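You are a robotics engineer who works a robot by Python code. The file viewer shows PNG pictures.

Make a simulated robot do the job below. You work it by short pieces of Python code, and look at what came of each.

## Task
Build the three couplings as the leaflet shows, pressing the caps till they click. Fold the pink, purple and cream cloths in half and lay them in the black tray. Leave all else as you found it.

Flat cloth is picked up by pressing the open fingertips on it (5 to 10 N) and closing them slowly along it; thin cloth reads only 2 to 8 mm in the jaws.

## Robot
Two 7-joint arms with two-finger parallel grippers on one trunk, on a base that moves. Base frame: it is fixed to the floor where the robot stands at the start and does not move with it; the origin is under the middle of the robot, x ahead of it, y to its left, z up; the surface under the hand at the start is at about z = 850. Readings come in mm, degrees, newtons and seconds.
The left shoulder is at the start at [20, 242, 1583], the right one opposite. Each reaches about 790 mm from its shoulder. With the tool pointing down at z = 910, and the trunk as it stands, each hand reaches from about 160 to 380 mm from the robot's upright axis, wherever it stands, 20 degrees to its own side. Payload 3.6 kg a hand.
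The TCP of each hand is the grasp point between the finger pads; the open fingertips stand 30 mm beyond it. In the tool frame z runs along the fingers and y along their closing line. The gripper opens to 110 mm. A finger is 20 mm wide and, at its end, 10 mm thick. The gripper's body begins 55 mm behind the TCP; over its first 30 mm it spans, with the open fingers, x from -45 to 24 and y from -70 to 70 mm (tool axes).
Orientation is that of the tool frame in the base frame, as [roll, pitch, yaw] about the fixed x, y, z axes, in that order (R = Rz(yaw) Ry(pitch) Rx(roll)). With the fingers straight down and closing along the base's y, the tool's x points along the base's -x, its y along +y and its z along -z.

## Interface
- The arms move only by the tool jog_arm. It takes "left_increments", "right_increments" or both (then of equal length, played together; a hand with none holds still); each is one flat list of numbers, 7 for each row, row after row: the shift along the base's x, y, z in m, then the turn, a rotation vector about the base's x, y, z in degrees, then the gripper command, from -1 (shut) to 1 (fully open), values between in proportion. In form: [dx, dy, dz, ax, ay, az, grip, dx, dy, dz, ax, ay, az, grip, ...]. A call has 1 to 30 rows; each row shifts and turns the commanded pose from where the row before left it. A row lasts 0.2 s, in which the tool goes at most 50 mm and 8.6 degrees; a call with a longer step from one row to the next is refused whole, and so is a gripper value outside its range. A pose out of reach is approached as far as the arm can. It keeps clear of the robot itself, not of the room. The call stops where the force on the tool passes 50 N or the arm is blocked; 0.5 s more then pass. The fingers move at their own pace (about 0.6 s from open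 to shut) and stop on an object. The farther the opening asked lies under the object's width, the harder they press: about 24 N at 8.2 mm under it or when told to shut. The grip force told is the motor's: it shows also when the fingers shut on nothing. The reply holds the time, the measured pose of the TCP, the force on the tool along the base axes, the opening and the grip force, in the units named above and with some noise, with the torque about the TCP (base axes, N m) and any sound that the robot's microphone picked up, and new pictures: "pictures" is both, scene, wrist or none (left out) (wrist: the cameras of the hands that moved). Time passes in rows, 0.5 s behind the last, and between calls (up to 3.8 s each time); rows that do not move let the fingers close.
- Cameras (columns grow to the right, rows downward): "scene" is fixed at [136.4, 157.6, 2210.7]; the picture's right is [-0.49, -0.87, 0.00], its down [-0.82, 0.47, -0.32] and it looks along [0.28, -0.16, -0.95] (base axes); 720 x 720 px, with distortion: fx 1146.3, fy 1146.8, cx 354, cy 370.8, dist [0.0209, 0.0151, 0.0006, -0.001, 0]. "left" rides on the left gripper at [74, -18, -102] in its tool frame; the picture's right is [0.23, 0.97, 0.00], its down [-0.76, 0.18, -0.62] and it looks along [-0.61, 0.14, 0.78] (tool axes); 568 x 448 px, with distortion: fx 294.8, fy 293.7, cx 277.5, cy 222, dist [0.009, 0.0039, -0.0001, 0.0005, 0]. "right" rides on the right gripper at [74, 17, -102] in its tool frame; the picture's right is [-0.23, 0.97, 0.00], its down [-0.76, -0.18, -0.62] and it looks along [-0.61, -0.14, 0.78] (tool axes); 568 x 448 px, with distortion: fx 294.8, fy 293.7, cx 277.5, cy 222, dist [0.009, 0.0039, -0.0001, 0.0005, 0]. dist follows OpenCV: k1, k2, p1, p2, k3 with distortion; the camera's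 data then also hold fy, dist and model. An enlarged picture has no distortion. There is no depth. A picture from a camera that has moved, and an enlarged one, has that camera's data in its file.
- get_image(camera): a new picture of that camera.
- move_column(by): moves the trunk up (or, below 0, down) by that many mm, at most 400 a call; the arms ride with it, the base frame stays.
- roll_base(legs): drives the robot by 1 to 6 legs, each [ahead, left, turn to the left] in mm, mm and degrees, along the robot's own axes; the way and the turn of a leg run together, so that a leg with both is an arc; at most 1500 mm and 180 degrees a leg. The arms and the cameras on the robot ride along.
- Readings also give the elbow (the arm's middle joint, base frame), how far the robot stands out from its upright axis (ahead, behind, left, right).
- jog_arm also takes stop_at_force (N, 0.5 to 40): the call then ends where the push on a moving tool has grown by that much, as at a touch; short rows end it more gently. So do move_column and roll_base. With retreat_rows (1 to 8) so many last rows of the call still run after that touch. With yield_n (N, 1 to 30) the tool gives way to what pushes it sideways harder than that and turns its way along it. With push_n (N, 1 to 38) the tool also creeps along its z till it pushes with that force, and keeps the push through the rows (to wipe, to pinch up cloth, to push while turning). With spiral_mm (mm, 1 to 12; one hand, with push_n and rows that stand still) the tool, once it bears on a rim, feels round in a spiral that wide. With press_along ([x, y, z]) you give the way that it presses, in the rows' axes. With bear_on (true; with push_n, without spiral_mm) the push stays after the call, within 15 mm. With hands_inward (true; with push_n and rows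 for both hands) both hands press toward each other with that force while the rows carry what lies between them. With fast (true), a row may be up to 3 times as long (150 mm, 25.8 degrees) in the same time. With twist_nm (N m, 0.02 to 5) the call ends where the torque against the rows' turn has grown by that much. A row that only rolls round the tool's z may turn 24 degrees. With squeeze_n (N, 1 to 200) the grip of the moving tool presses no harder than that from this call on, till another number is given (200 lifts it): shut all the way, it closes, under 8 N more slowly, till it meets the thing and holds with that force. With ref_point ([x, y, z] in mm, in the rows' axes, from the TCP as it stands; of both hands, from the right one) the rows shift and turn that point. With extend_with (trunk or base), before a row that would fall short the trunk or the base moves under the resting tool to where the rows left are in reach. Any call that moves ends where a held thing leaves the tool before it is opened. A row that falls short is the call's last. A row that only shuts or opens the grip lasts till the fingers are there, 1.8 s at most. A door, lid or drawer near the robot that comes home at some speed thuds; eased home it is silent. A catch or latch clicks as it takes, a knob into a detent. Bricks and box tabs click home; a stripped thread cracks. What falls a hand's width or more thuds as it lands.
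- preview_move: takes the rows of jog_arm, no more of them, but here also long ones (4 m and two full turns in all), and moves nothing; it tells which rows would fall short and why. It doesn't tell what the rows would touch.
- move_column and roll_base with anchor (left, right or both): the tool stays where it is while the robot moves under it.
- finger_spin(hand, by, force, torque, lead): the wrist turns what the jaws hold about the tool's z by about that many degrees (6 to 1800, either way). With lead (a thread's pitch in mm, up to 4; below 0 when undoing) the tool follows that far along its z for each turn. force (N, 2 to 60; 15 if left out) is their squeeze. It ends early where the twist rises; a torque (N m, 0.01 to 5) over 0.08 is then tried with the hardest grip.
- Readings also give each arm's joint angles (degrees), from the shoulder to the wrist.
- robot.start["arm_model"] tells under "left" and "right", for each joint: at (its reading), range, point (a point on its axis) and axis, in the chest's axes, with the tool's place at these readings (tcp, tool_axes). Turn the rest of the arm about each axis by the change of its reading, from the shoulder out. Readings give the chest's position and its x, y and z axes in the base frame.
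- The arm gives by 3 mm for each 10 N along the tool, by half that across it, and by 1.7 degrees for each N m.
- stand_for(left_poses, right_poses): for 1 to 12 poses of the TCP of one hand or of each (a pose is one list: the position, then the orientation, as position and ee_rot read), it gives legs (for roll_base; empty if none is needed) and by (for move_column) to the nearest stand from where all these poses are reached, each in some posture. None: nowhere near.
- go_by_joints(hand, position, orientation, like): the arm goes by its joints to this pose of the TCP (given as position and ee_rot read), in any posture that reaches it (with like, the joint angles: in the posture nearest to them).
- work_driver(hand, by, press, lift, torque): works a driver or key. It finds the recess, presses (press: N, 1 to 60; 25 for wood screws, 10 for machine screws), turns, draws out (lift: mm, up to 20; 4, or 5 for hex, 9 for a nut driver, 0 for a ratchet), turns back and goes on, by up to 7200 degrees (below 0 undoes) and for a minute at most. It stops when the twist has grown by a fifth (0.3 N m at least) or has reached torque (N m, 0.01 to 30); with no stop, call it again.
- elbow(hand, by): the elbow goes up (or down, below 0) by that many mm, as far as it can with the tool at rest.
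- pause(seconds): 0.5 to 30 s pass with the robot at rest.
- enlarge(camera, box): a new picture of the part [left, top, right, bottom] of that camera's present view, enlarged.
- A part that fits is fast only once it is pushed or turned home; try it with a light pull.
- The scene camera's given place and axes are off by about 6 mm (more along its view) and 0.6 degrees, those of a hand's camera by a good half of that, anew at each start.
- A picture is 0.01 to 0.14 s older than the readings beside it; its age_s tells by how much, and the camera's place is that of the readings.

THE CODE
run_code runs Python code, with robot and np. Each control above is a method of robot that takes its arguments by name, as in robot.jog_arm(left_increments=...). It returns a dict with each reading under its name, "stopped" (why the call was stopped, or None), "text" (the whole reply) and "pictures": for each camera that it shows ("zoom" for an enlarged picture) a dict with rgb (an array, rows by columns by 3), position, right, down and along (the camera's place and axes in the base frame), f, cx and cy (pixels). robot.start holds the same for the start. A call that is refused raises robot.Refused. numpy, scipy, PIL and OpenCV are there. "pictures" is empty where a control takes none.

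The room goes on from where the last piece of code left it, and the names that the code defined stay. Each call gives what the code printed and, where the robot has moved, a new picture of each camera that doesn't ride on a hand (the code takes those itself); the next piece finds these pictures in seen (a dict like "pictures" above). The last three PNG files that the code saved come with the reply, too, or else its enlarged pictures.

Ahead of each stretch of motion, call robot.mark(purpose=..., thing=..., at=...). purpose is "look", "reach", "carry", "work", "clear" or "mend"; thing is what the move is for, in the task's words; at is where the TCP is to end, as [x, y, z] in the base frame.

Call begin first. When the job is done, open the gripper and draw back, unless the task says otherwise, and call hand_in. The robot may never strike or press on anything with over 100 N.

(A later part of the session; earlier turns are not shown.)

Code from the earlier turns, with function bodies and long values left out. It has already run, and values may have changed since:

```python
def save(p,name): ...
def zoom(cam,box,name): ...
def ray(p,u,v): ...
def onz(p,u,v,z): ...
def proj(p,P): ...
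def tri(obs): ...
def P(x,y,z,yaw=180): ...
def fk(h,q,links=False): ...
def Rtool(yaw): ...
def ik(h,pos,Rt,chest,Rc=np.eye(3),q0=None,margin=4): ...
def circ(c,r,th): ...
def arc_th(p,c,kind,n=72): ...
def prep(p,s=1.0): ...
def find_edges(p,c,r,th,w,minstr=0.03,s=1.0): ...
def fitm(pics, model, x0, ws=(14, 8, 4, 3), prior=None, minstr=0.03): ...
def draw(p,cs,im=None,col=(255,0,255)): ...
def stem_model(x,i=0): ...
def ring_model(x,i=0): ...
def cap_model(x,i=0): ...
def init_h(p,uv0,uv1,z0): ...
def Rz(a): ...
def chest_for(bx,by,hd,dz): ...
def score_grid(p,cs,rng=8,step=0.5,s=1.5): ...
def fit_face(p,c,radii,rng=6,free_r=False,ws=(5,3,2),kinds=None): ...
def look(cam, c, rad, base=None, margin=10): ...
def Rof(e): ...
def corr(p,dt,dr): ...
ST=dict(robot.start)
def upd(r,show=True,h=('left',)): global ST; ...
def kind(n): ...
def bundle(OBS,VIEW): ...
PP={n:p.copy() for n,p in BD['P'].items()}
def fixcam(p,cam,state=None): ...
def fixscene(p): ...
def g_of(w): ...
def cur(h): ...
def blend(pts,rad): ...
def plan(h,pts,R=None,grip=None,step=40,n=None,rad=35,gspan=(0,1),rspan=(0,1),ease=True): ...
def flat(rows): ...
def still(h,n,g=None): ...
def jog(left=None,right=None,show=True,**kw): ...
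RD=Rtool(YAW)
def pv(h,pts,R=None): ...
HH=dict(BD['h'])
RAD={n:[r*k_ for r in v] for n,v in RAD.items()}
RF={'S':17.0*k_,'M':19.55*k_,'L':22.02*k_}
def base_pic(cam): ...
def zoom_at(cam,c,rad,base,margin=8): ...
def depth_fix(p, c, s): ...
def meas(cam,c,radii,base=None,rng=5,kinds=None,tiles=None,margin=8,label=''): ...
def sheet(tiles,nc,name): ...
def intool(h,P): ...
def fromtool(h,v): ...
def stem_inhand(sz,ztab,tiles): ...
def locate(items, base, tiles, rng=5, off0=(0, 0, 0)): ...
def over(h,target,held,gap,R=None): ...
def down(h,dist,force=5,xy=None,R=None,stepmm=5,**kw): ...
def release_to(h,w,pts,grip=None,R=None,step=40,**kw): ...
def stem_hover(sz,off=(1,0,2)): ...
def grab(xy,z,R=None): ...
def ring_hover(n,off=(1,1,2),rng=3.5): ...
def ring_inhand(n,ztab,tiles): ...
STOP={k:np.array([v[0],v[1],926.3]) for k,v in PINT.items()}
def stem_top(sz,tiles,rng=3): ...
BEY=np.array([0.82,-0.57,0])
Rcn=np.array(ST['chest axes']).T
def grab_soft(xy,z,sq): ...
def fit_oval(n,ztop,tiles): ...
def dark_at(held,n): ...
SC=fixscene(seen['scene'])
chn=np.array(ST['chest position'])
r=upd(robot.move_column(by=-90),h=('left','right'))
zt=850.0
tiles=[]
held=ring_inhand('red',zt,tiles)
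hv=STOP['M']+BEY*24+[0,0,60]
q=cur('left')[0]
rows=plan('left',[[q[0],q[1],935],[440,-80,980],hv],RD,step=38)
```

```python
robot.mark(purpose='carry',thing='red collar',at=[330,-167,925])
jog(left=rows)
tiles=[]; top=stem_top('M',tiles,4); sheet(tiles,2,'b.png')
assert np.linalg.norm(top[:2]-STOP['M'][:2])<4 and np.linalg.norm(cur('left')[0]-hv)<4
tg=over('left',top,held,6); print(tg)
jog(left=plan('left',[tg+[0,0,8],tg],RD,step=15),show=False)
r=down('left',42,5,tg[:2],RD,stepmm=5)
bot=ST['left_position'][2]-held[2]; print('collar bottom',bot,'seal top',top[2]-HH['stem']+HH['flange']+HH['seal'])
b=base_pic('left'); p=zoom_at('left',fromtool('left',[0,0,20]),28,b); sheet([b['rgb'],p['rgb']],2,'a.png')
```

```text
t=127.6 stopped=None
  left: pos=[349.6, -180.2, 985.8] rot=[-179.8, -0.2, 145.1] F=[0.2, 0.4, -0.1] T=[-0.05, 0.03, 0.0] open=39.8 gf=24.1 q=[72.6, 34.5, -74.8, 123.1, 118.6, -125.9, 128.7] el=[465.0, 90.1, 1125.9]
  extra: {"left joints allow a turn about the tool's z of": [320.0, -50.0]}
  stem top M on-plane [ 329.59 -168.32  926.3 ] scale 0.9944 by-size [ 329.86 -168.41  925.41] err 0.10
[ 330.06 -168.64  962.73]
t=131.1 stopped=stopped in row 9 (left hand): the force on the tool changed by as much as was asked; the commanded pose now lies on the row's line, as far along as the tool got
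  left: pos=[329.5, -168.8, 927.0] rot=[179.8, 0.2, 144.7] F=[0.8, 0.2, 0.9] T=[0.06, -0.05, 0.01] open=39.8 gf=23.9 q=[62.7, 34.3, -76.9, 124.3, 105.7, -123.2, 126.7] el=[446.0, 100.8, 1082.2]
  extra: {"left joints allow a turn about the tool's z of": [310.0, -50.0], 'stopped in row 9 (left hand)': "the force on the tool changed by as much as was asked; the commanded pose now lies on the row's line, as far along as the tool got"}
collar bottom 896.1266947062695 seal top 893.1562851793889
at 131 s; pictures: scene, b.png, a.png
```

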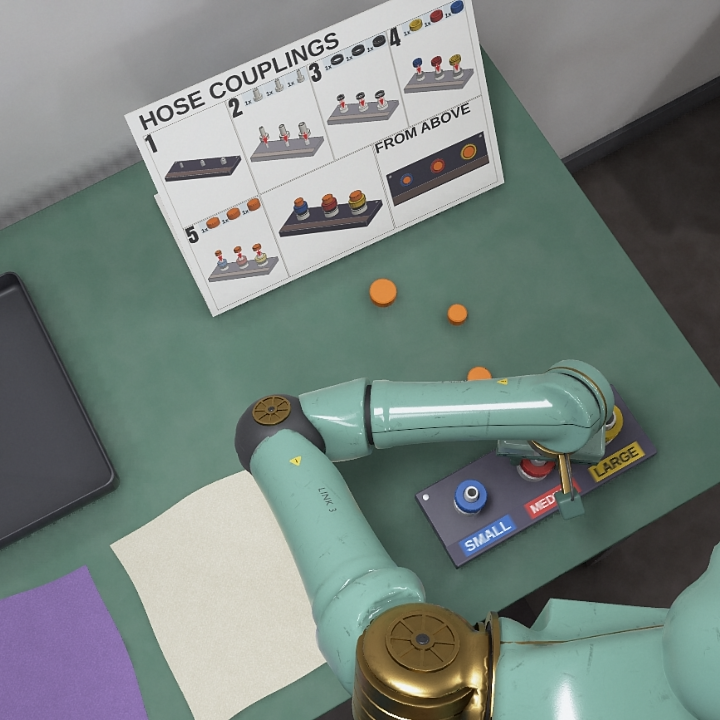

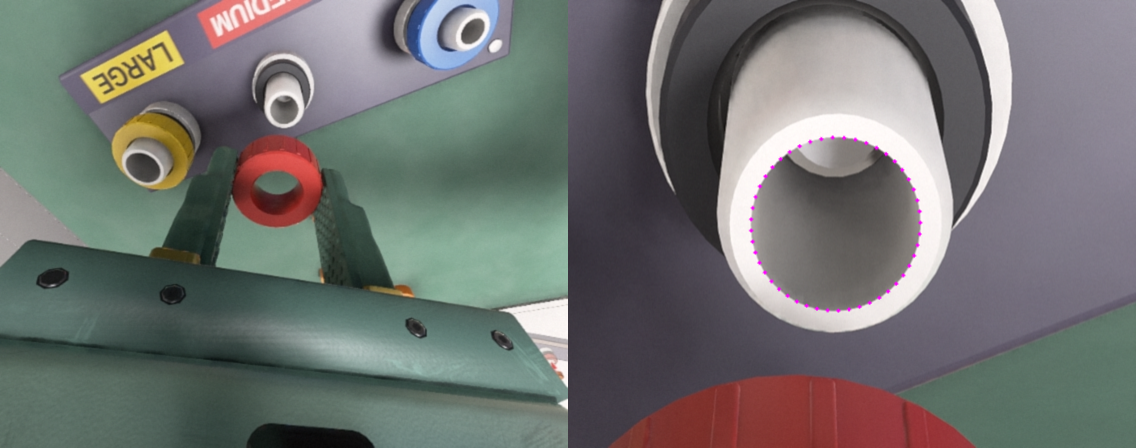

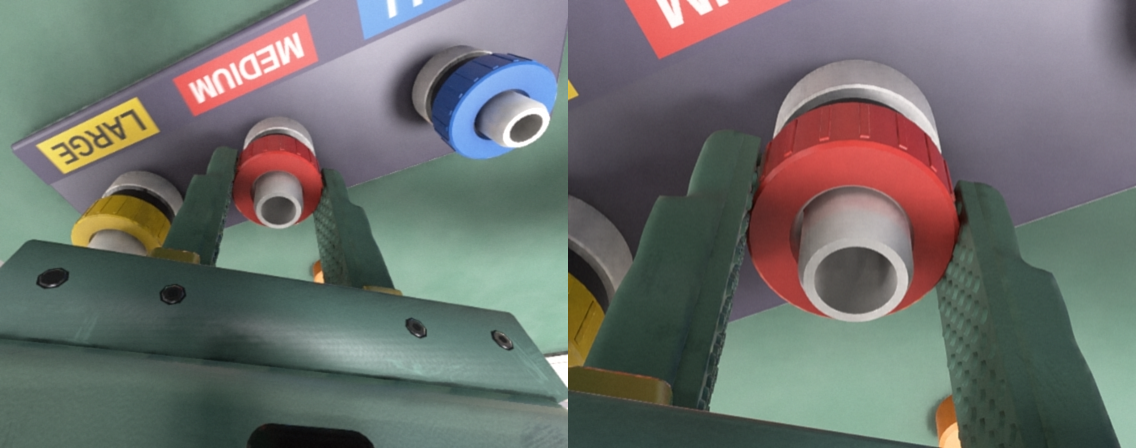

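```python
robot.mark(purpose='clear',thing='red collar',at=[330,-169,972])
jog(left=still('left',1,g_of(56)),show=False)
robot.mark(purpose='reach',thing='medium cap',at=[457,-171,881])
p=PP['capM']; q=cur('left')[0]
jog(left=plan('left',[[q[0],q[1],975],[p[0]-40,p[1],960],[p[0]+2,p[1]+1,912]],RD,g_of(50),rad=20,step=35,gspan=(0.5,1)))
c1,c2,zt=ring_hover('capM',(2,1,2))
```

```text
t=133.8 stopped=None
  left: pos=[458.2, -171.6, 911.7] rot=[-180.0, -0.3, 145.1] F=[0.2, 0.6, -0.1] T=[-0.08, 0.03, 0.01] open=50.0 gf=0.1 q=[58.9, 37.6, -64.2, 103.5, 103.0, -119.5, 97.8] el=[444.0, 124.1, 1079.0]
  extra: {"left joints allow a turn about the tool's z of": [280.0, -70.0]}
  capM on-plane [ 457.87 -170.35  862.12] scale 0.9992 by-size [ 457.92 -170.38  862.01] err 0.14
  table 849.11880098111
at 134 s; pictures: scene, a.png
```

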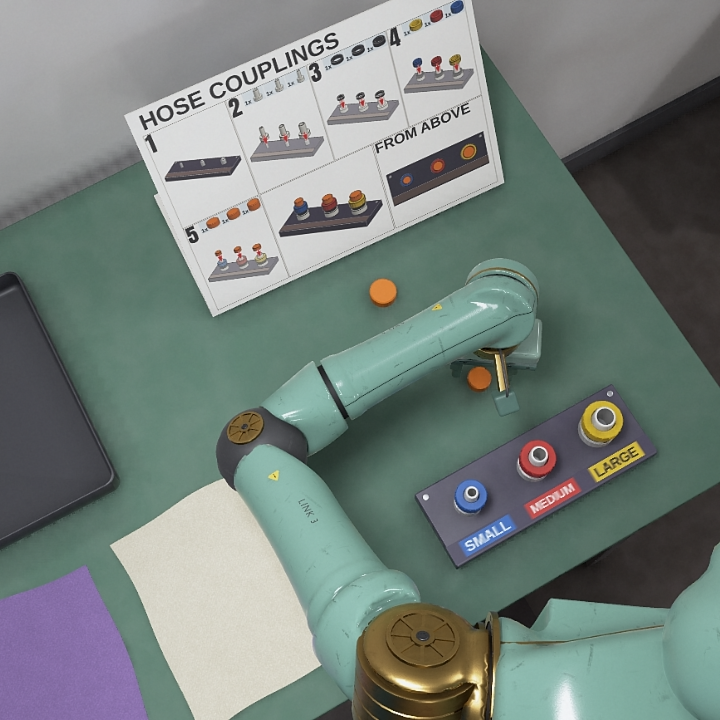

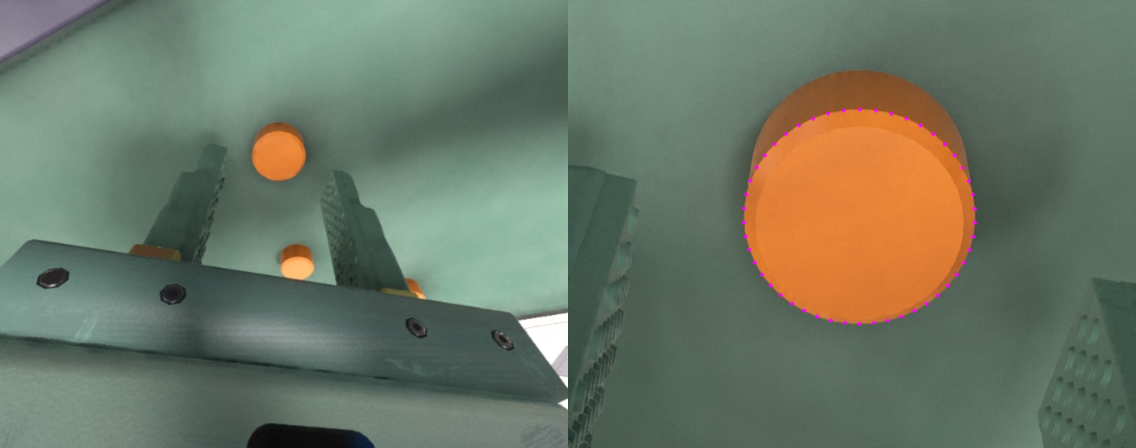

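```python
zt=849.1
grab([457.9,-170.4],zt+32.5)
tiles=[]; held=ring_inhand('capM',zt,tiles); print(held)
assert 25<ST['left_opening']<31 and np.abs(held[:2]).max()<1.5
robot.mark(purpose='carry',thing='medium cap',at=[330,-168,947])
hv=STOP['M']+BEY*19+[0,0,58]; q=cur('left')[0]
jog(left=plan('left',[[q[0],q[1],940],hv+[40,0,0],hv],RD,step=34))
top=stem_top('M',tiles); sheet(tiles,2,'b.png')
assert np.linalg.norm(top[:2]-STOP['M'][:2])<3
tg=over('left',top,held,5); print(tg)
jog(left=plan('left',[tg+[0,0,8],tg],RD,step=15),show=False)
r=down('left',18,5,tg[:2],RD,stepmm=2)
print(r['text'][-300:])
bot=ST['left_position'][2]-held[2]; print('cap bottom under stem top',top[2]-bot)
b=base_pic('left'); p=zoom_at('left',fromtool('left',[0,0,28]),22,b); sheet([b['rgb'],p['rgb']],2,'a.png')
```

```text
t=135.7 stopped=None
  left: pos=[457.5, -170.1, 882.1] rot=[-179.9, 0.1, 145.1] F=[0.0, 0.0, 0.1] T=[0.01, 0.0, -0.01] open=28.2 gf=24.1 q=[55.1, 36.9, -63.9, 101.5, 96.7, -115.3, 93.8] el=[435.1, 127.0, 1064.1]
  extra: {'left_mean force': [-0.03, 0.15, 0.01], 'right_mean force': [0.15, 0.1, -0.13], "left joints allow a turn about the tool's z of": [270.0, -80.0]}
  capM in hand on-plane [ 457.85 -170.24  861.99] scale 1.0019 by-size [ 457.72 -170.19  862.21] err 0.13
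  in tool [-0.33  0.12 20.11] [-0.2   0.09 19.89]
[-0.26  0.1  32.89]
t=137.5 stopped=None
  left: pos=[345.7, -177.0, 984.0] rot=[-179.7, 0.3, 145.2] F=[-0.5, -0.2, -0.4] T=[0.04, -0.07, -0.01] open=28.2 gf=23.5 q=[72.6, 34.9, -75.4, 124.5, 117.7, -125.2, 129.3] el=[465.3, 92.8, 1126.0]
  extra: {"left joints allow a turn about the tool's z of": [320.0, -50.0]}
  stem top M on-plane [ 329.29 -168.02  926.3 ] scale 0.9959 by-size [ 329.51 -168.11  925.65] err 0.11
[ 329.13 -168.    963.86]
t=140.8 stopped=stopped in row 9 (left hand): the force on the tool changed by as much as was asked; the commanded pose now lies on the row's line, as far along as the tool got
  left: pos=[329.1, -168.0, 951.1] rot=[180.0, 0.2, 145.2] F=[0.4, 0.1, 1.1] T=[-0.02, 0.0, 0.01] open=28.2 gf=24.5 q=[66.8, 34.8, -76.8, 126.3, 110.8, -124.2, 129.9] el=[455.0, 98.1, 1100.1]
  extra: {"left joints allow a turn about the tool's z of": [320.0, -50.0], 'stopped in row 9 (left hand)': "the force on the tool changed by as much as was asked; the commanded pose now lies on the row's line, as far along as the tool got"}
, 580.0]
chest position: [14.9, -88.3, 1231.9]
chest axes: [[0.8171, -0.565, -0.1146], [0.5694, 0.8221, 0.0062], [0.0907, -0.0703, 0.9934]]
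stopped in row 9 (left hand): the force on the tool changed by as much as was asked; the commanded pose now lies on the row's line, as far along as the tool got
cap bottom under stem top 7.764536458234716
at 141 s; pictures: scene, b.png, a.png
```

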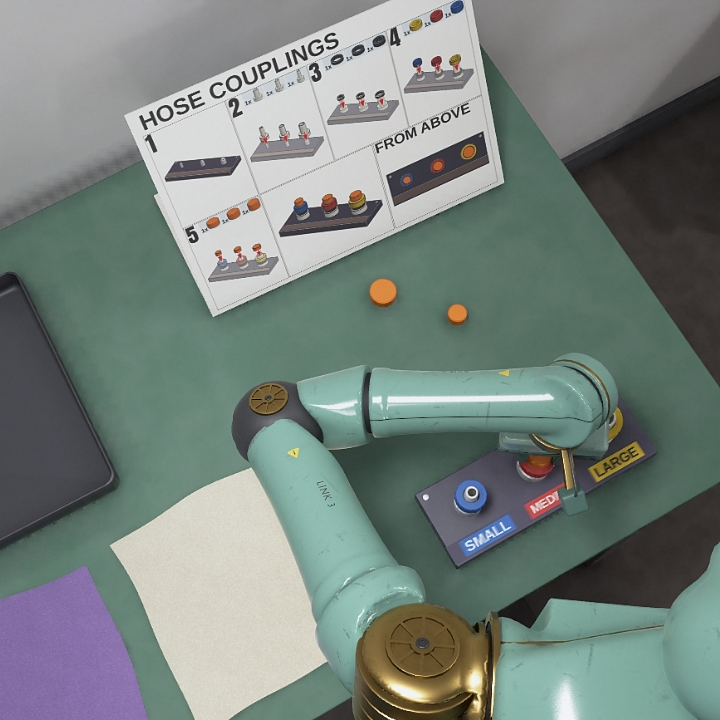

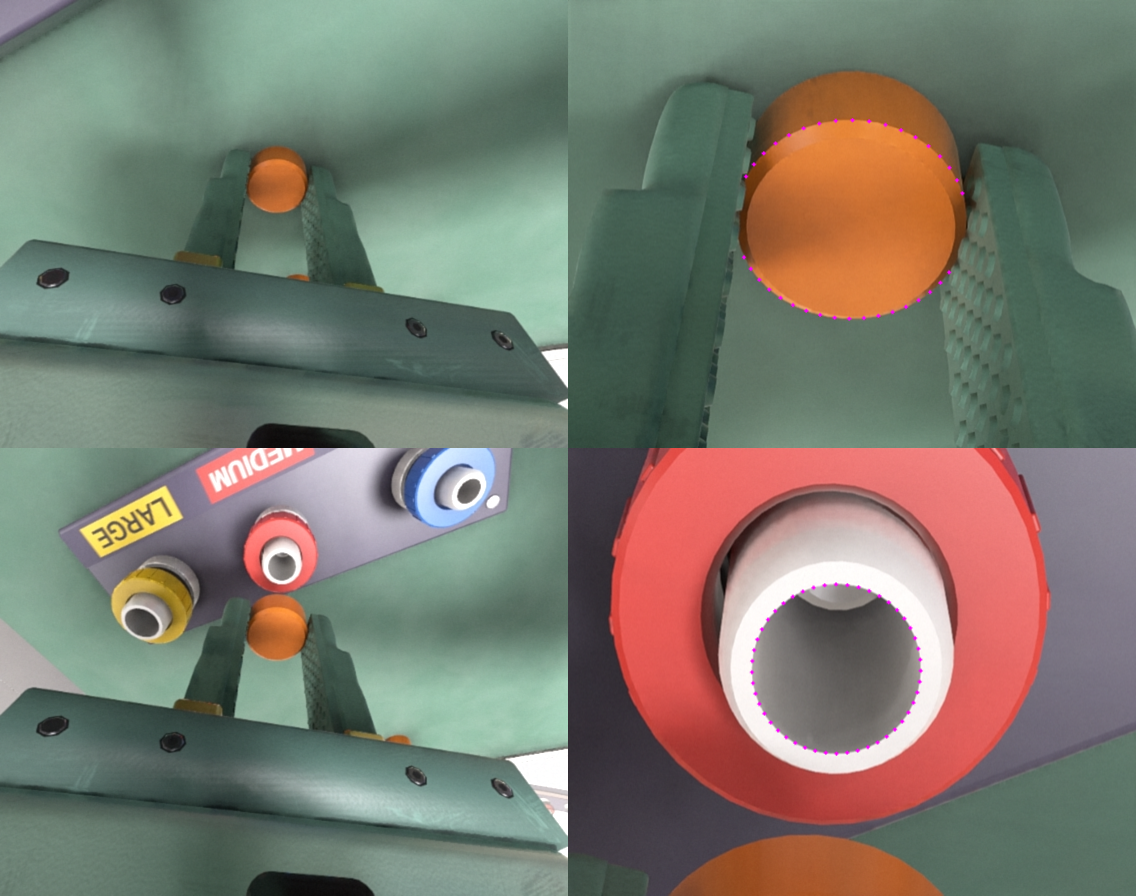

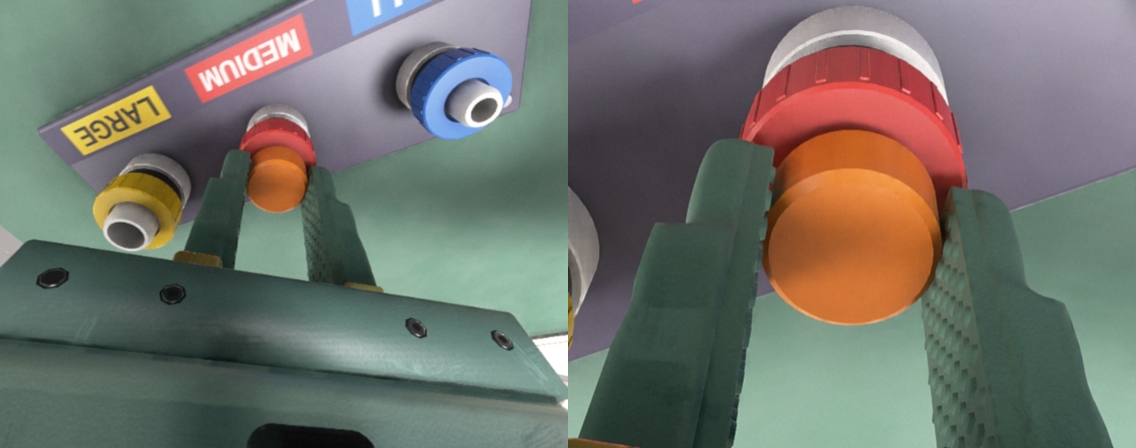

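```python
robot.mark(purpose='work',thing='medium cap',at=[329,-168,947])
r=down('left',12,25,None,None,stepmm=1.5)
print(r['text'][-500:])
bot=ST['left_position'][2]-held[2]; print('cap bottom under stem top',top[2]-bot)
tiles=[]; h2=ring_inhand('capM',bot,tiles); sheet(tiles,2,'a.png')
```

```text
t=142.7 stopped=None
  left: pos=[329.5, -167.9, 945.5] rot=[180.0, 0.3, 145.2] F=[1.4, 3.3, 17.5] T=[0.07, -0.03, 0.05] open=28.2 gf=23.9 q=[65.9, 34.7, -77.0, 125.8, 109.4, -123.8, 129.0] el=[452.9, 99.1, 1096.0]
  extra: {"left joints allow a turn about the tool's z of": [320.0, -50.0], 'heard': 'snap'}
 0.04, 0.0]
right_opening: 110.2
right_grasp_force: 0.1
right_joint angles: [89.6, 64.2, -89.7, 127.4, -129.7, 105.9, -149.8]
right_elbow: [-127.0, -601.0, 1210.1]
left joints allow a turn about the tool's z of: [320.0, -50.0]
trunk travel left (down, up): [-344.0, 419.0]
robot x, y, heading: [-18.5, -52.6, -34.6]
stands out: [440.0, 310.0, 450.0, 580.0]
chest position: [14.2, -87.8, 1231.9]
chest axes: [[0.8171, -0.5651, -0.1138], [0.5693, 0.8221, 0.0061], [0.0901, -0.0698, 0.9935]]
heard: snap
cap bottom under stem top 13.364536458234738
  capM in hand on-plane [ 332.19 -168.88  925.5 ] scale 1.0258 by-size [ 330.39 -168.12  928.5 ] err 0.35
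  in tool [-2.66  0.73 20.01] [-0.77  0.33 17.01]
at 143 s; pictures: scene, a.png
```

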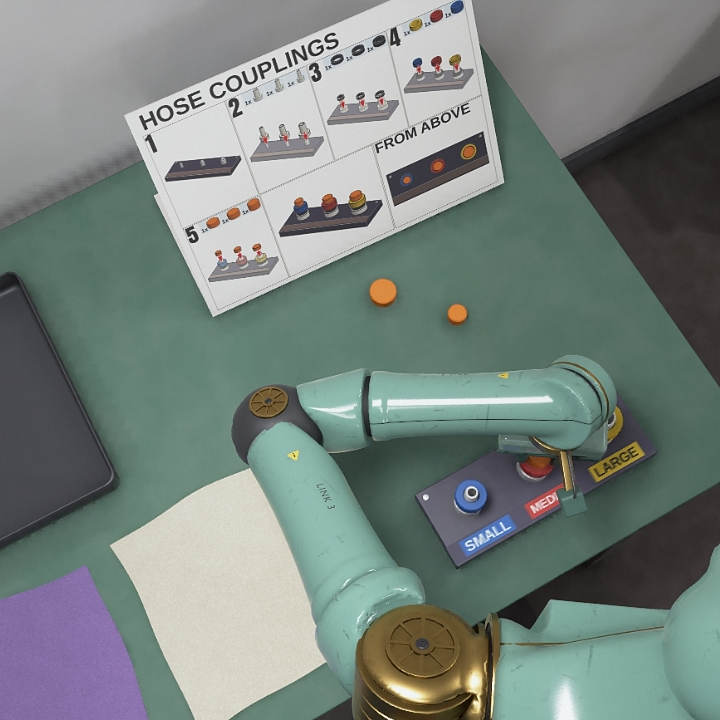

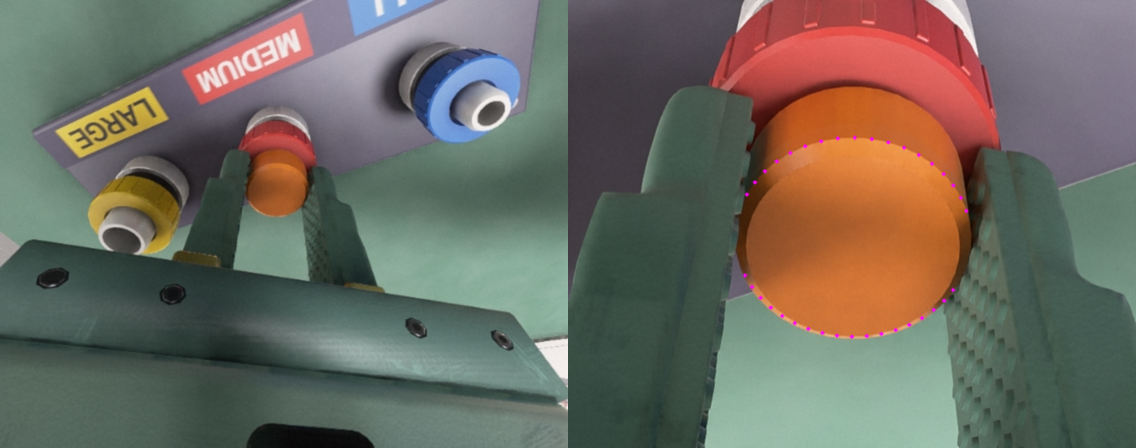

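```python
def flange_z(sz,tiles,xy,dz=0):
    # height of the flange's lower front edge, from the hand camera
    b=base_pic('left'); c=np.array([xy[0],xy[1],868.6+dz]); p=zoom_at('left',c+[0,0,12],26,b)
    m=lambda x,i=0:[((xy[0],xy[1],x[0]),RF[sz],[(-45,45)]),((xy[0],xy[1],x[0]+HH['flange']-0.3),RF[sz],[(-45,45)])]
    x,e,E=fitm(p,m,[c[2]],(6,4,2)); tiles.append(draw(p,m(x))); return x[0]
tiles=[]
print('flange foot pressed',flange_z('M',tiles,top[:2]))
jog(left=[[0,0,0.003,0,0,0,-1]]*3+still('left',1))
print('flange foot pulled',flange_z('M',tiles,top[:2],2.5))
sheet(tiles,2,'a.png')
```

```text
flange foot pressed 870.0871219119708
t=143.6 stopped=None
  left: pos=[329.7, -168.2, 947.4] rot=[179.9, 0.1, 145.1] F=[0.5, 0.9, -1.4] T=[-0.03, -0.07, 0.01] open=27.9 gf=23.8 q=[66.5, 34.8, -77.2, 126.0, 110.0, -123.7, 129.4] el=[453.9, 99.0, 1099.0]
  extra: {"left joints allow a turn about the tool's z of": [320.0, -50.0]}
flange foot pulled 872.202487129966
at 144 s; pictures: scene, a.png
```

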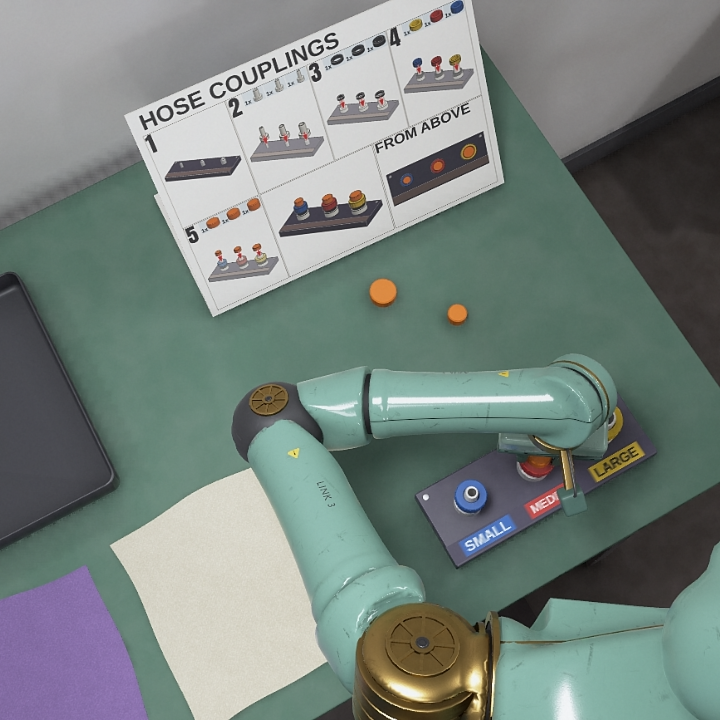

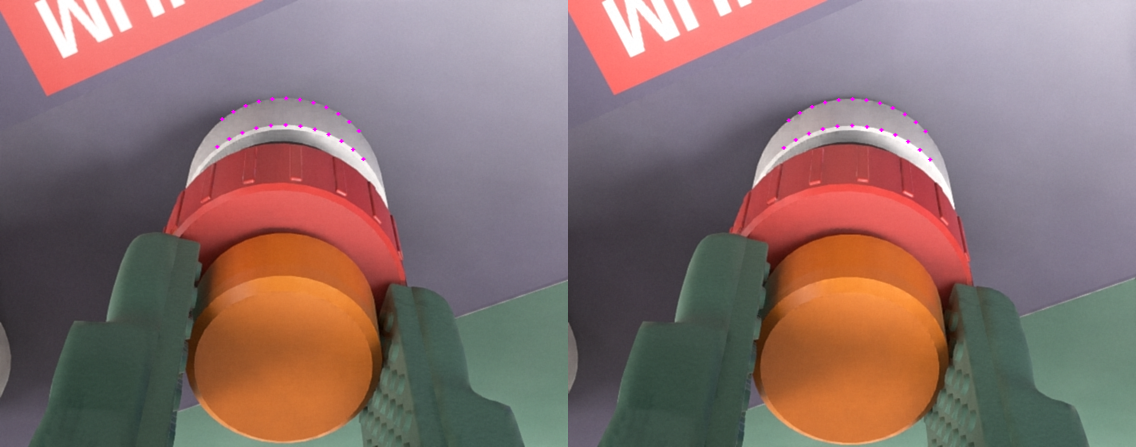

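```python
robot.mark(purpose='clear',thing='medium cap',at=[330,-168,975])
jog(left=[[0,0,-0.0022,0,0,0,-1]]+still('left',1)+still('left',1,g_of(46)))
robot.mark(purpose='reach',thing='small cap',at=[544,-191,881])
p=PP['capS']; q=cur('left')[0]
jog(left=plan('left',[[q[0],q[1],978],[p[0]-50,p[1]+5,955],[p[0]+1.5,p[1]+2,912]],RD,rad=18,step=38))
c1,c2,zt=ring_hover('capS',(1.5,2,2))
```

```text
t=144.8 stopped=None
  left: pos=[329.5, -167.8, 945.8] rot=[179.9, 0.1, 145.2] F=[-0.2, 0.1, -0.4] T=[-0.01, -0.03, 0.01] open=45.9 gf=0.0 q=[66.3, 34.8, -77.3, 125.9, 109.7, -123.6, 129.2] el=[454.1, 99.0, 1098.1]
  extra: {'left_mean force': [0.19, 0.44, -0.54], 'right_mean force': [0.08, -0.09, -0.22], "left joints allow a turn about the tool's z of": [320.0, -50.0]}
t=147.1 stopped=None
  left: pos=[544.9, -190.4, 911.8] rot=[-179.8, -0.1, 145.1] F=[0.3, 0.1, -0.1] T=[-0.03, 0.05, 0.01] open=45.9 gf=0.1 q=[62.6, 31.9, -59.4, 81.7, 100.1, -117.2, 79.7] el=[447.9, 90.1, 1087.0]
  extra: {"left joints allow a turn about the tool's z of": [250.0, -90.0]}
  capS on-plane [ 544.07 -190.08  862.12] scale 0.9968 by-size [ 544.29 -190.17  861.65] err 0.12
  table 848.75416826809
at 147 s; pictures: scene, a.png
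```

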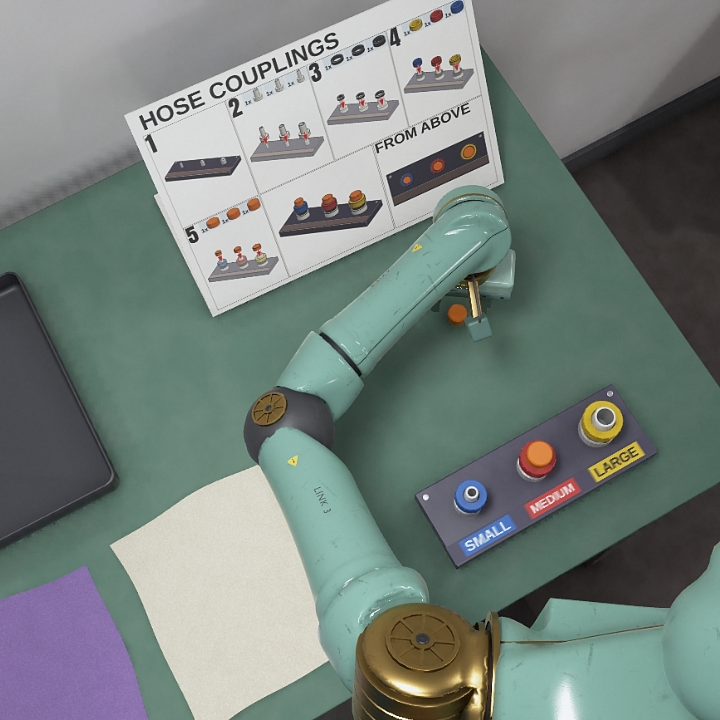

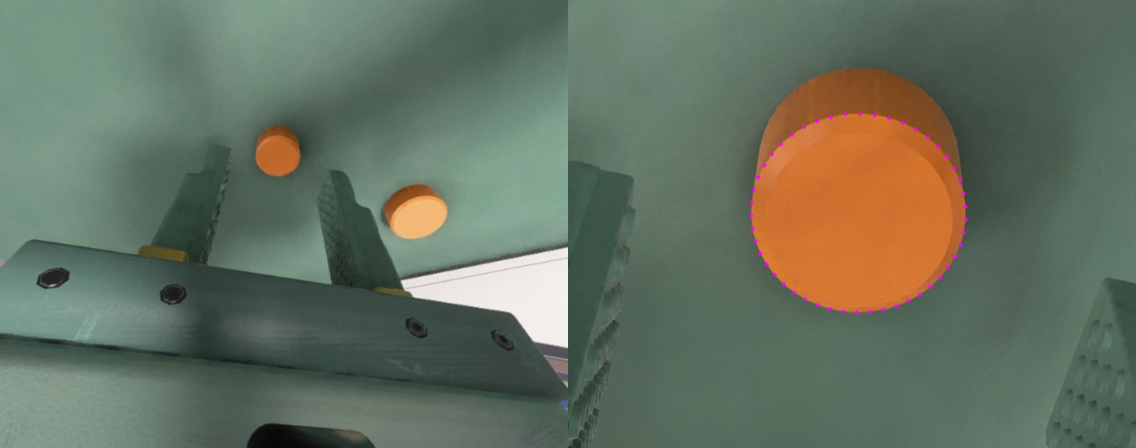

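```python
def do_cap(sz,xy,zt,via):
    global held,top
    n='cap'+sz
    grab(xy,zt+32.5)
    tiles=[]; held=ring_inhand(n,zt,tiles); print(held)
    assert abs(ST['left_opening']-(2*RAD[n][0]-1.3))<2.5 and np.abs(held[:2]).max()<1.5
    nm={'S':'small','M':'medium','L':'large'}[sz]+' cap'
    robot.mark(purpose='carry',thing=nm,at=[*map(float,STOP[sz][:2]),950])
    hv=STOP[sz]+BEY*(RAD[n][0]+5)+[0,0,58]; q=cur('left')[0]
    rows=plan('left',[[q[0],q[1],935],hv+via,hv],RD,step=36)
    t=robot.preview_move(left_increments=flat(rows))['text']; print(t); assert t.startswith('every')
    jog(left=rows)
    top=stem_top(sz,tiles); sheet(tiles,2,'b.png')
    assert np.linalg.norm(top[:2]-STOP[sz][:2])<3.5
    tg=over('left',top,held,5); print(tg)
    jog(left=plan('left',[tg+[0,0,8],tg],RD,step=15),show=False)
    r=down('left',18,5,tg[:2],RD,stepmm=2)
    d=top[2]-(ST['left_position'][2]-held[2]); print('cap bottom under stem top',d)
    assert d>5
    robot.mark(purpose='work',thing=nm,at=[*map(float,STOP[sz][:2]),947])
    r=down('left',11,25,None,None,stepmm=1.5)
    bot=ST['left_position'][2]-held[2]
    tiles=[]; ring_inhand(n,bot+1.5,tiles); print('flange foot',flange_z(sz,tiles,top[:2])); sheet(tiles,3,'a.png')
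    return r
r=do_cap('S',[544.2,-190.1],849.0,[45,-20,0])
```

```text
t=148.5 stopped=None
  left: pos=[543.6, -190.8, 881.2] rot=[179.9, 0.3, 144.6] F=[0.5, 0.3, 0.0] T=[-0.03, 0.06, 0.01] open=23.1 gf=23.9 q=[59.6, 30.7, -59.5, 79.4, 94.5, -112.5, 75.6] el=[439.9, 87.9, 1073.0]
  extra: {'left_mean force': [0.45, 0.11, 0.45], 'right_mean force': [0.1, 0.0, -0.15], "left joints allow a turn about the tool's z of": [240.0, -90.0]}
  capS in hand on-plane [ 544.32 -191.09  861.89] scale 1.0070 by-size [ 543.84 -190.89  862.71] err 0.32
  in tool [-0.66  0.15 19.31] [-0.15  0.04 18.49]
[-0.4   0.09 31.79]
every row is in reach
t=151.1 stopped=None
  left: pos=[344.4, -85.8, 985.4] rot=[179.9, 0.0, 145.1] F=[0.2, 0.5, 0.0] T=[-0.04, 0.02, -0.01] open=23.1 gf=23.5 q=[67.5, 51.8, -72.0, 139.9, 117.5, -123.7, 126.9] el=[457.2, 186.1, 1132.9]
  extra: {"left joints allow a turn about the tool's z of": [320.0, -50.0]}
  stem top S on-plane [329.21 -77.36 926.3 ] scale 0.9980 by-size [329.31 -77.4  925.99] err 0.07
[328.88 -77.23 962.94]
t=154.3 stopped=stopped in row 8 (left hand): the force on the tool changed by as much as was asked; the commanded pose now lies on the row's line, as far along as the tool got
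  left: pos=[328.9, -77.8, 950.0] rot=[-179.8, 0.0, 145.1] F=[0.7, 0.3, 1.0] T=[-0.01, -0.04, 0.0] open=23.1 gf=23.7 q=[59.1, 51.8, -72.6, 141.3, 107.8, -121.9, 125.8] el=[444.1, 195.0, 1106.1]
  extra: {"left joints allow a turn about the tool's z of": [320.0, -50.0], 'stopped in row 8 (left hand)': "the force on the tool changed by as much as was asked; the commanded pose now lies on the row's line, as far along as the tool got"}
cap bottom under stem top 7.935859829549258
t=156.4 stopped=None
  left: pos=[329.7, -77.5, 944.8] rot=[-179.9, 0.1, 145.1] F=[1.0, 3.5, 18.9] T=[0.06, -0.06, 0.01] open=23.5 gf=24.0 q=[58.2, 51.8, -72.7, 140.7, 106.3, -121.4, 124.8] el=[441.9, 196.0, 1103.1]
  extra: {"left joints allow a turn about the tool's z of": [310.0, -50.0], 'heard': 'snap'}
  capS in hand on-plane [331.08 -78.19 927.4 ] scale 1.0058 by-size [330.68 -78.02 928.07] err 0.41
  in tool [-1.5   0.26 17.4 ] [-1.07  0.17 16.73]
flange foot 870.7305601574845
at 156 s; pictures: scene, b.png, a.png
```

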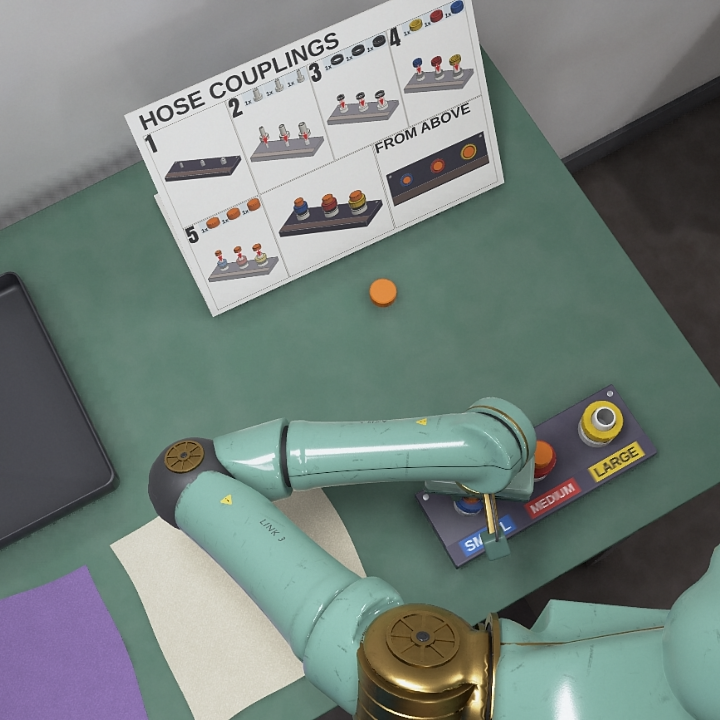

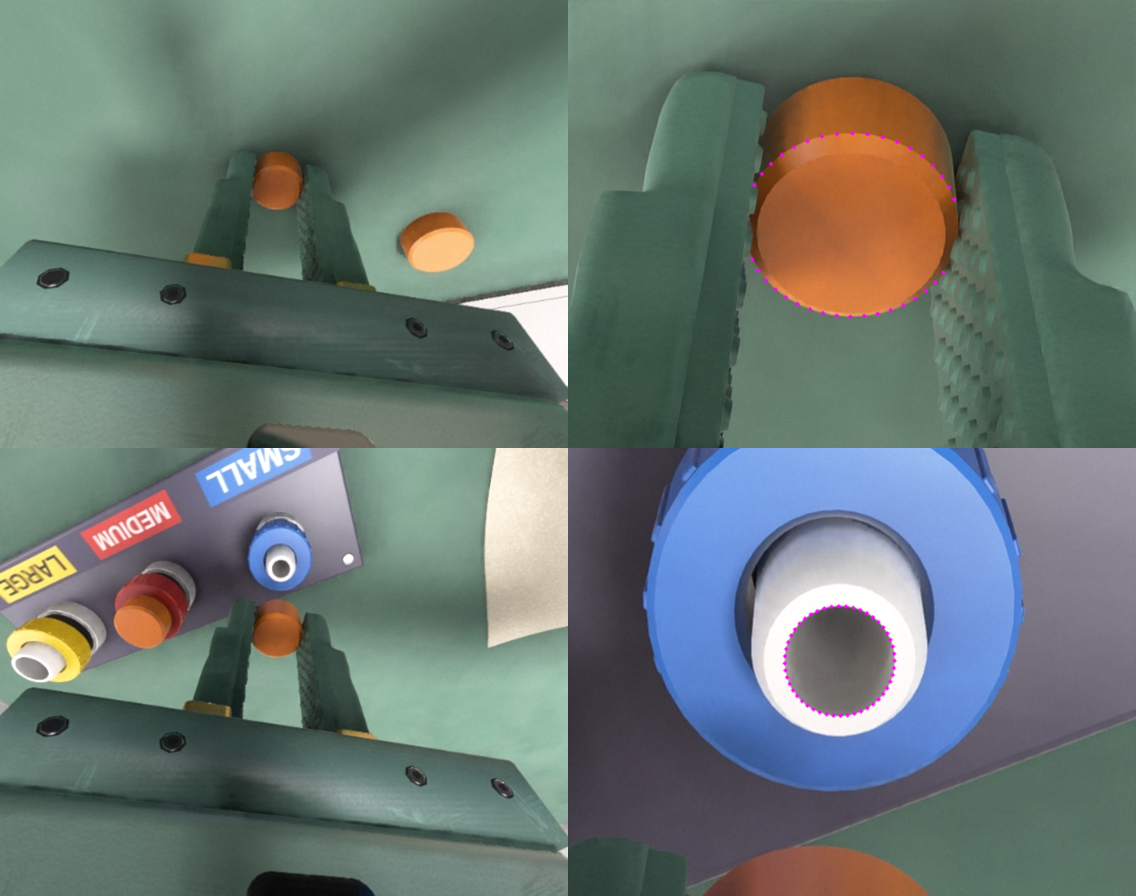

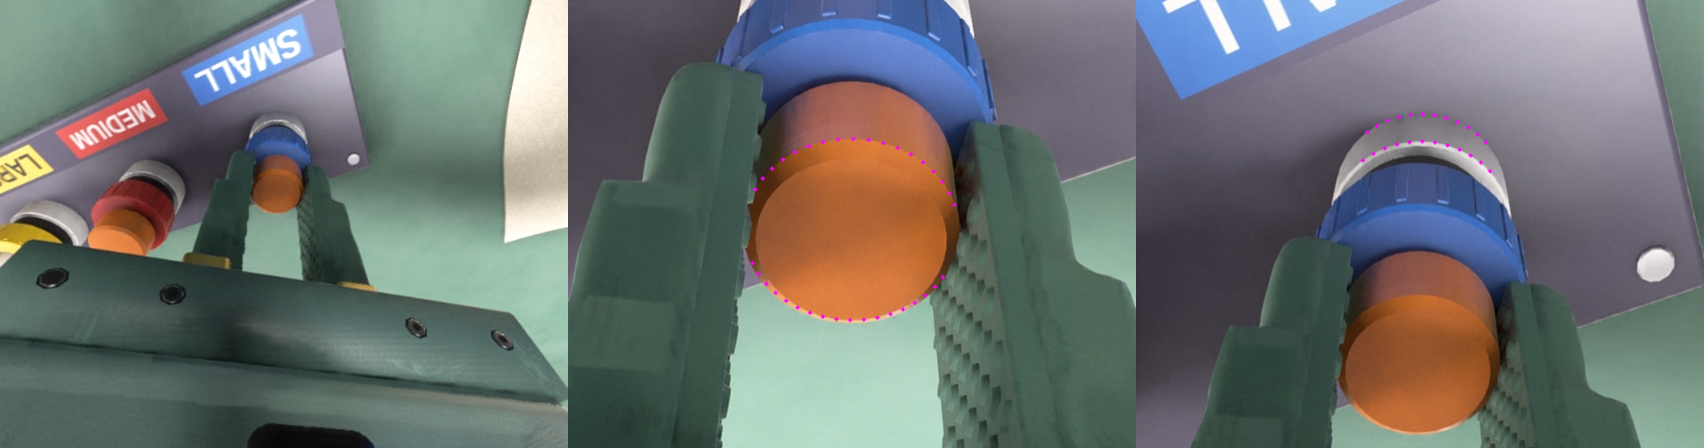

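```python
def pull_check(sz):
    tiles=[]; z0=flange_z(sz,tiles,top[:2],1.5); p0=ST['left_position'][2]
    jog(left=[[0,0,0.003,0,0,0,-1]]*3+still('left',1),show=False)
    z1=flange_z(sz,tiles,top[:2],3.5); print('hand rose',ST['left_position'][2]-p0,'stem rose',z1-z0,ST['left_contact_force']); sheet(tiles,2,'c.png')
    return ST['left_position'][2]-p0,z1-z0
a,b_=pull_check('S')
assert b_>a-1.0 and a>1
robot.mark(purpose='clear',thing='small cap',at=[330,-77,975])
jog(left=[[0,0,-(a+0.2)/1000,0,0,0,-1]]+still('left',1)+still('left',1,g_of(52)),show=False)
robot.mark(purpose='reach',thing='large cap',at=[616,-123,881])
p=PP['capL']; q=cur('left')[0]
jog(left=plan('left',[[q[0],q[1],978],[p[0]-60,p[1]+10,955],[p[0],p[1]+3,912]],RD,rad=18,step=40))
c1,c2,zt=ring_hover('capL',(0,3,2))
```

```text
hand rose 2.1000000000000227 stem rose 1.8165300743730768 [1.5, 0.9, -0.8]
t=160.8 stopped=None
  left: pos=[616.7, -122.3, 911.9] rot=[-179.8, -0.2, 145.1] F=[0.0, 0.2, -0.5] T=[-0.02, 0.0, -0.01] open=52.0 gf=0.0 q=[62.1, 38.2, -54.3, 73.2, 99.5, -114.2, 63.2] el=[453.0, 123.9, 1097.2]
  extra: {"left joints allow a turn about the tool's z of": [230.0, -110.0]}
  capL on-plane [ 616.3  -122.66  862.12] scale 0.9954 by-size [ 616.61 -122.8   861.43] err 0.11
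  table 848.5382052915451
at 161 s; pictures: scene, c.png, a.png
```

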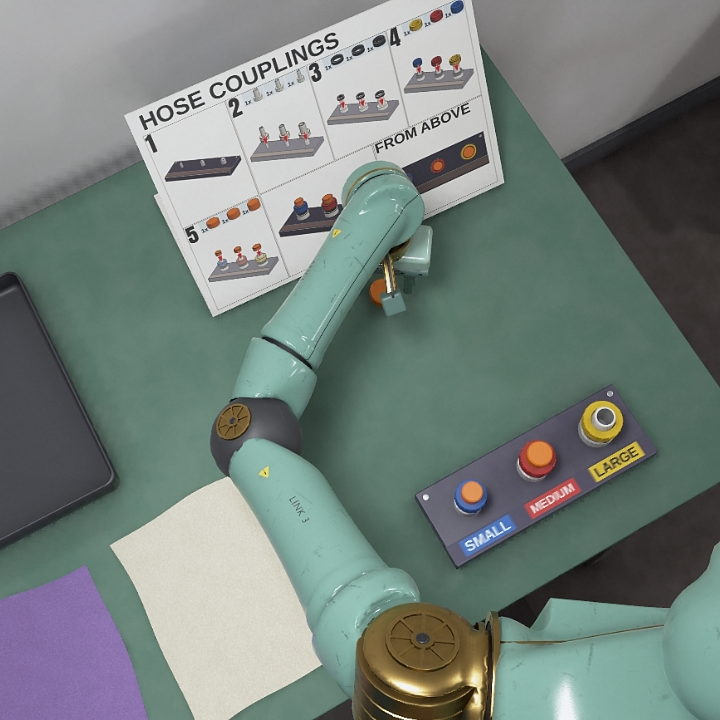

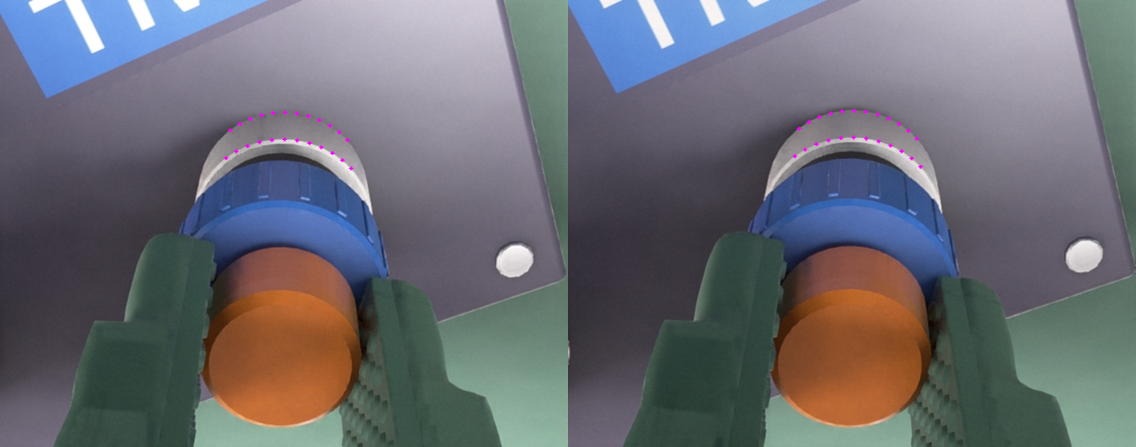

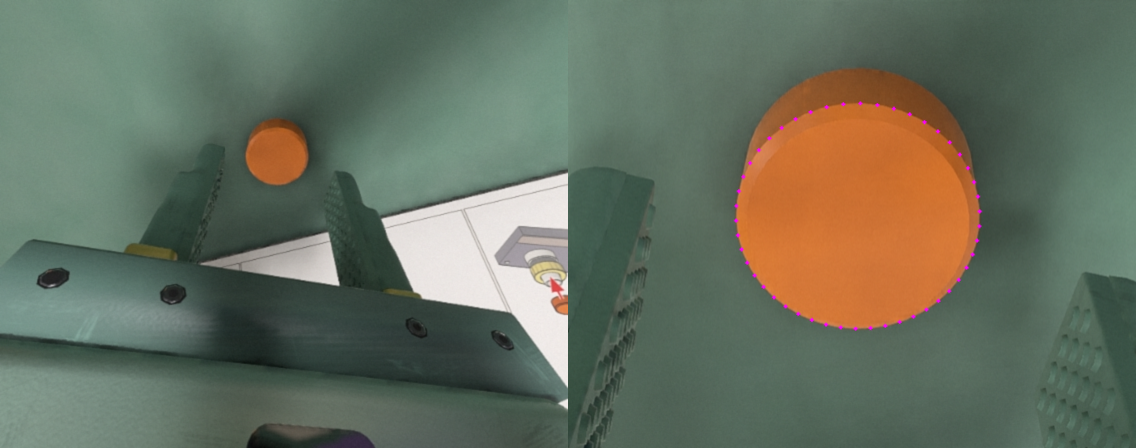

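```python
r=do_cap('L',[616.4,-122.7],848.9,[55,25,0])
```

```text
t=162.7 stopped=None
  left: pos=[616.8, -123.1, 881.0] rot=[179.9, 0.1, 145.0] F=[0.2, 0.4, 0.0] T=[-0.05, 0.02, 0.0] open=33.0 gf=23.6 q=[59.5, 36.6, -54.3, 70.1, 94.4, -109.1, 59.1] el=[446.8, 118.9, 1084.0]
  extra: {'left_mean force': [-0.17, 0.18, -0.06], 'right_mean force': [-0.02, 0.18, 0.1], "left joints allow a turn about the tool's z of": [230.0, -110.0]}
  capL in hand on-plane [ 616.53 -122.92  861.79] scale 1.0024 by-size [ 616.36 -122.85  862.08] err 0.16
  in tool [ 0.36 -0.05 19.21] [ 0.53 -0.08 18.92]
[ 0.45 -0.06 31.96]
every row is in reach
t=165.8 stopped=None
  left: pos=[348.0, -270.0, 984.7] rot=[-179.8, 0.3, 145.0] F=[0.2, 0.4, 0.4] T=[-0.04, 0.02, -0.01] open=33.0 gf=24.2 q=[76.3, 19.3, -76.7, 104.8, 116.1, -124.5, 124.9] el=[448.7, 7.2, 1129.9]
  extra: {"left joints allow a turn about the tool's z of": [310.0, -60.0]}
  stem top L on-plane [ 329.9  -258.12  926.3 ] scale 0.9978 by-size [ 330.01 -258.16  925.95] err 0.11
[ 330.35 -258.34  963.08]
t=169.2 stopped=stopped in row 9 (left hand): the force on the tool changed by as much as was asked; the commanded pose now lies on the row's line, as far along as the tool got
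  left: pos=[330.0, -258.6, 949.9] rot=[180.0, 0.3, 145.0] F=[0.4, 0.6, 1.6] T=[-0.03, -0.03, 0.0] open=33.0 gf=24.3 q=[70.6, 19.6, -77.8, 107.6, 110.0, -123.3, 125.9] el=[441.1, 14.9, 1102.0]
  extra: {"left joints allow a turn about the tool's z of": [310.0, -50.0], 'stopped in row 9 (left hand)': "the force on the tool changed by as much as was asked; the commanded pose now lies on the row's line, as far along as the tool got"}
cap bottom under stem top 8.183108113049798
t=171.0 stopped=None
  left: pos=[330.4, -258.0, 948.1] rot=[-180.0, 0.4, 145.0] F=[1.2, 3.8, 23.5] T=[0.11, -0.02, -0.01] open=33.3 gf=23.4 q=[70.3, 19.6, -77.8, 107.3, 109.4, -123.0, 125.3] el=[439.9, 15.0, 1101.1]
  extra: {"left joints allow a turn about the tool's z of": [310.0, -50.0], 'heard': 'snap'}
  capL in hand on-plane [ 329.41 -257.65  930.53] scale 0.9928 by-size [ 329.9  -257.86  929.69] err 0.23
  in tool [ 1.14 -0.28 17.56] [ 0.62 -0.17 18.41]
flange foot 868.1844779451408
at 171 s; pictures: scene, b.png, a.png
```

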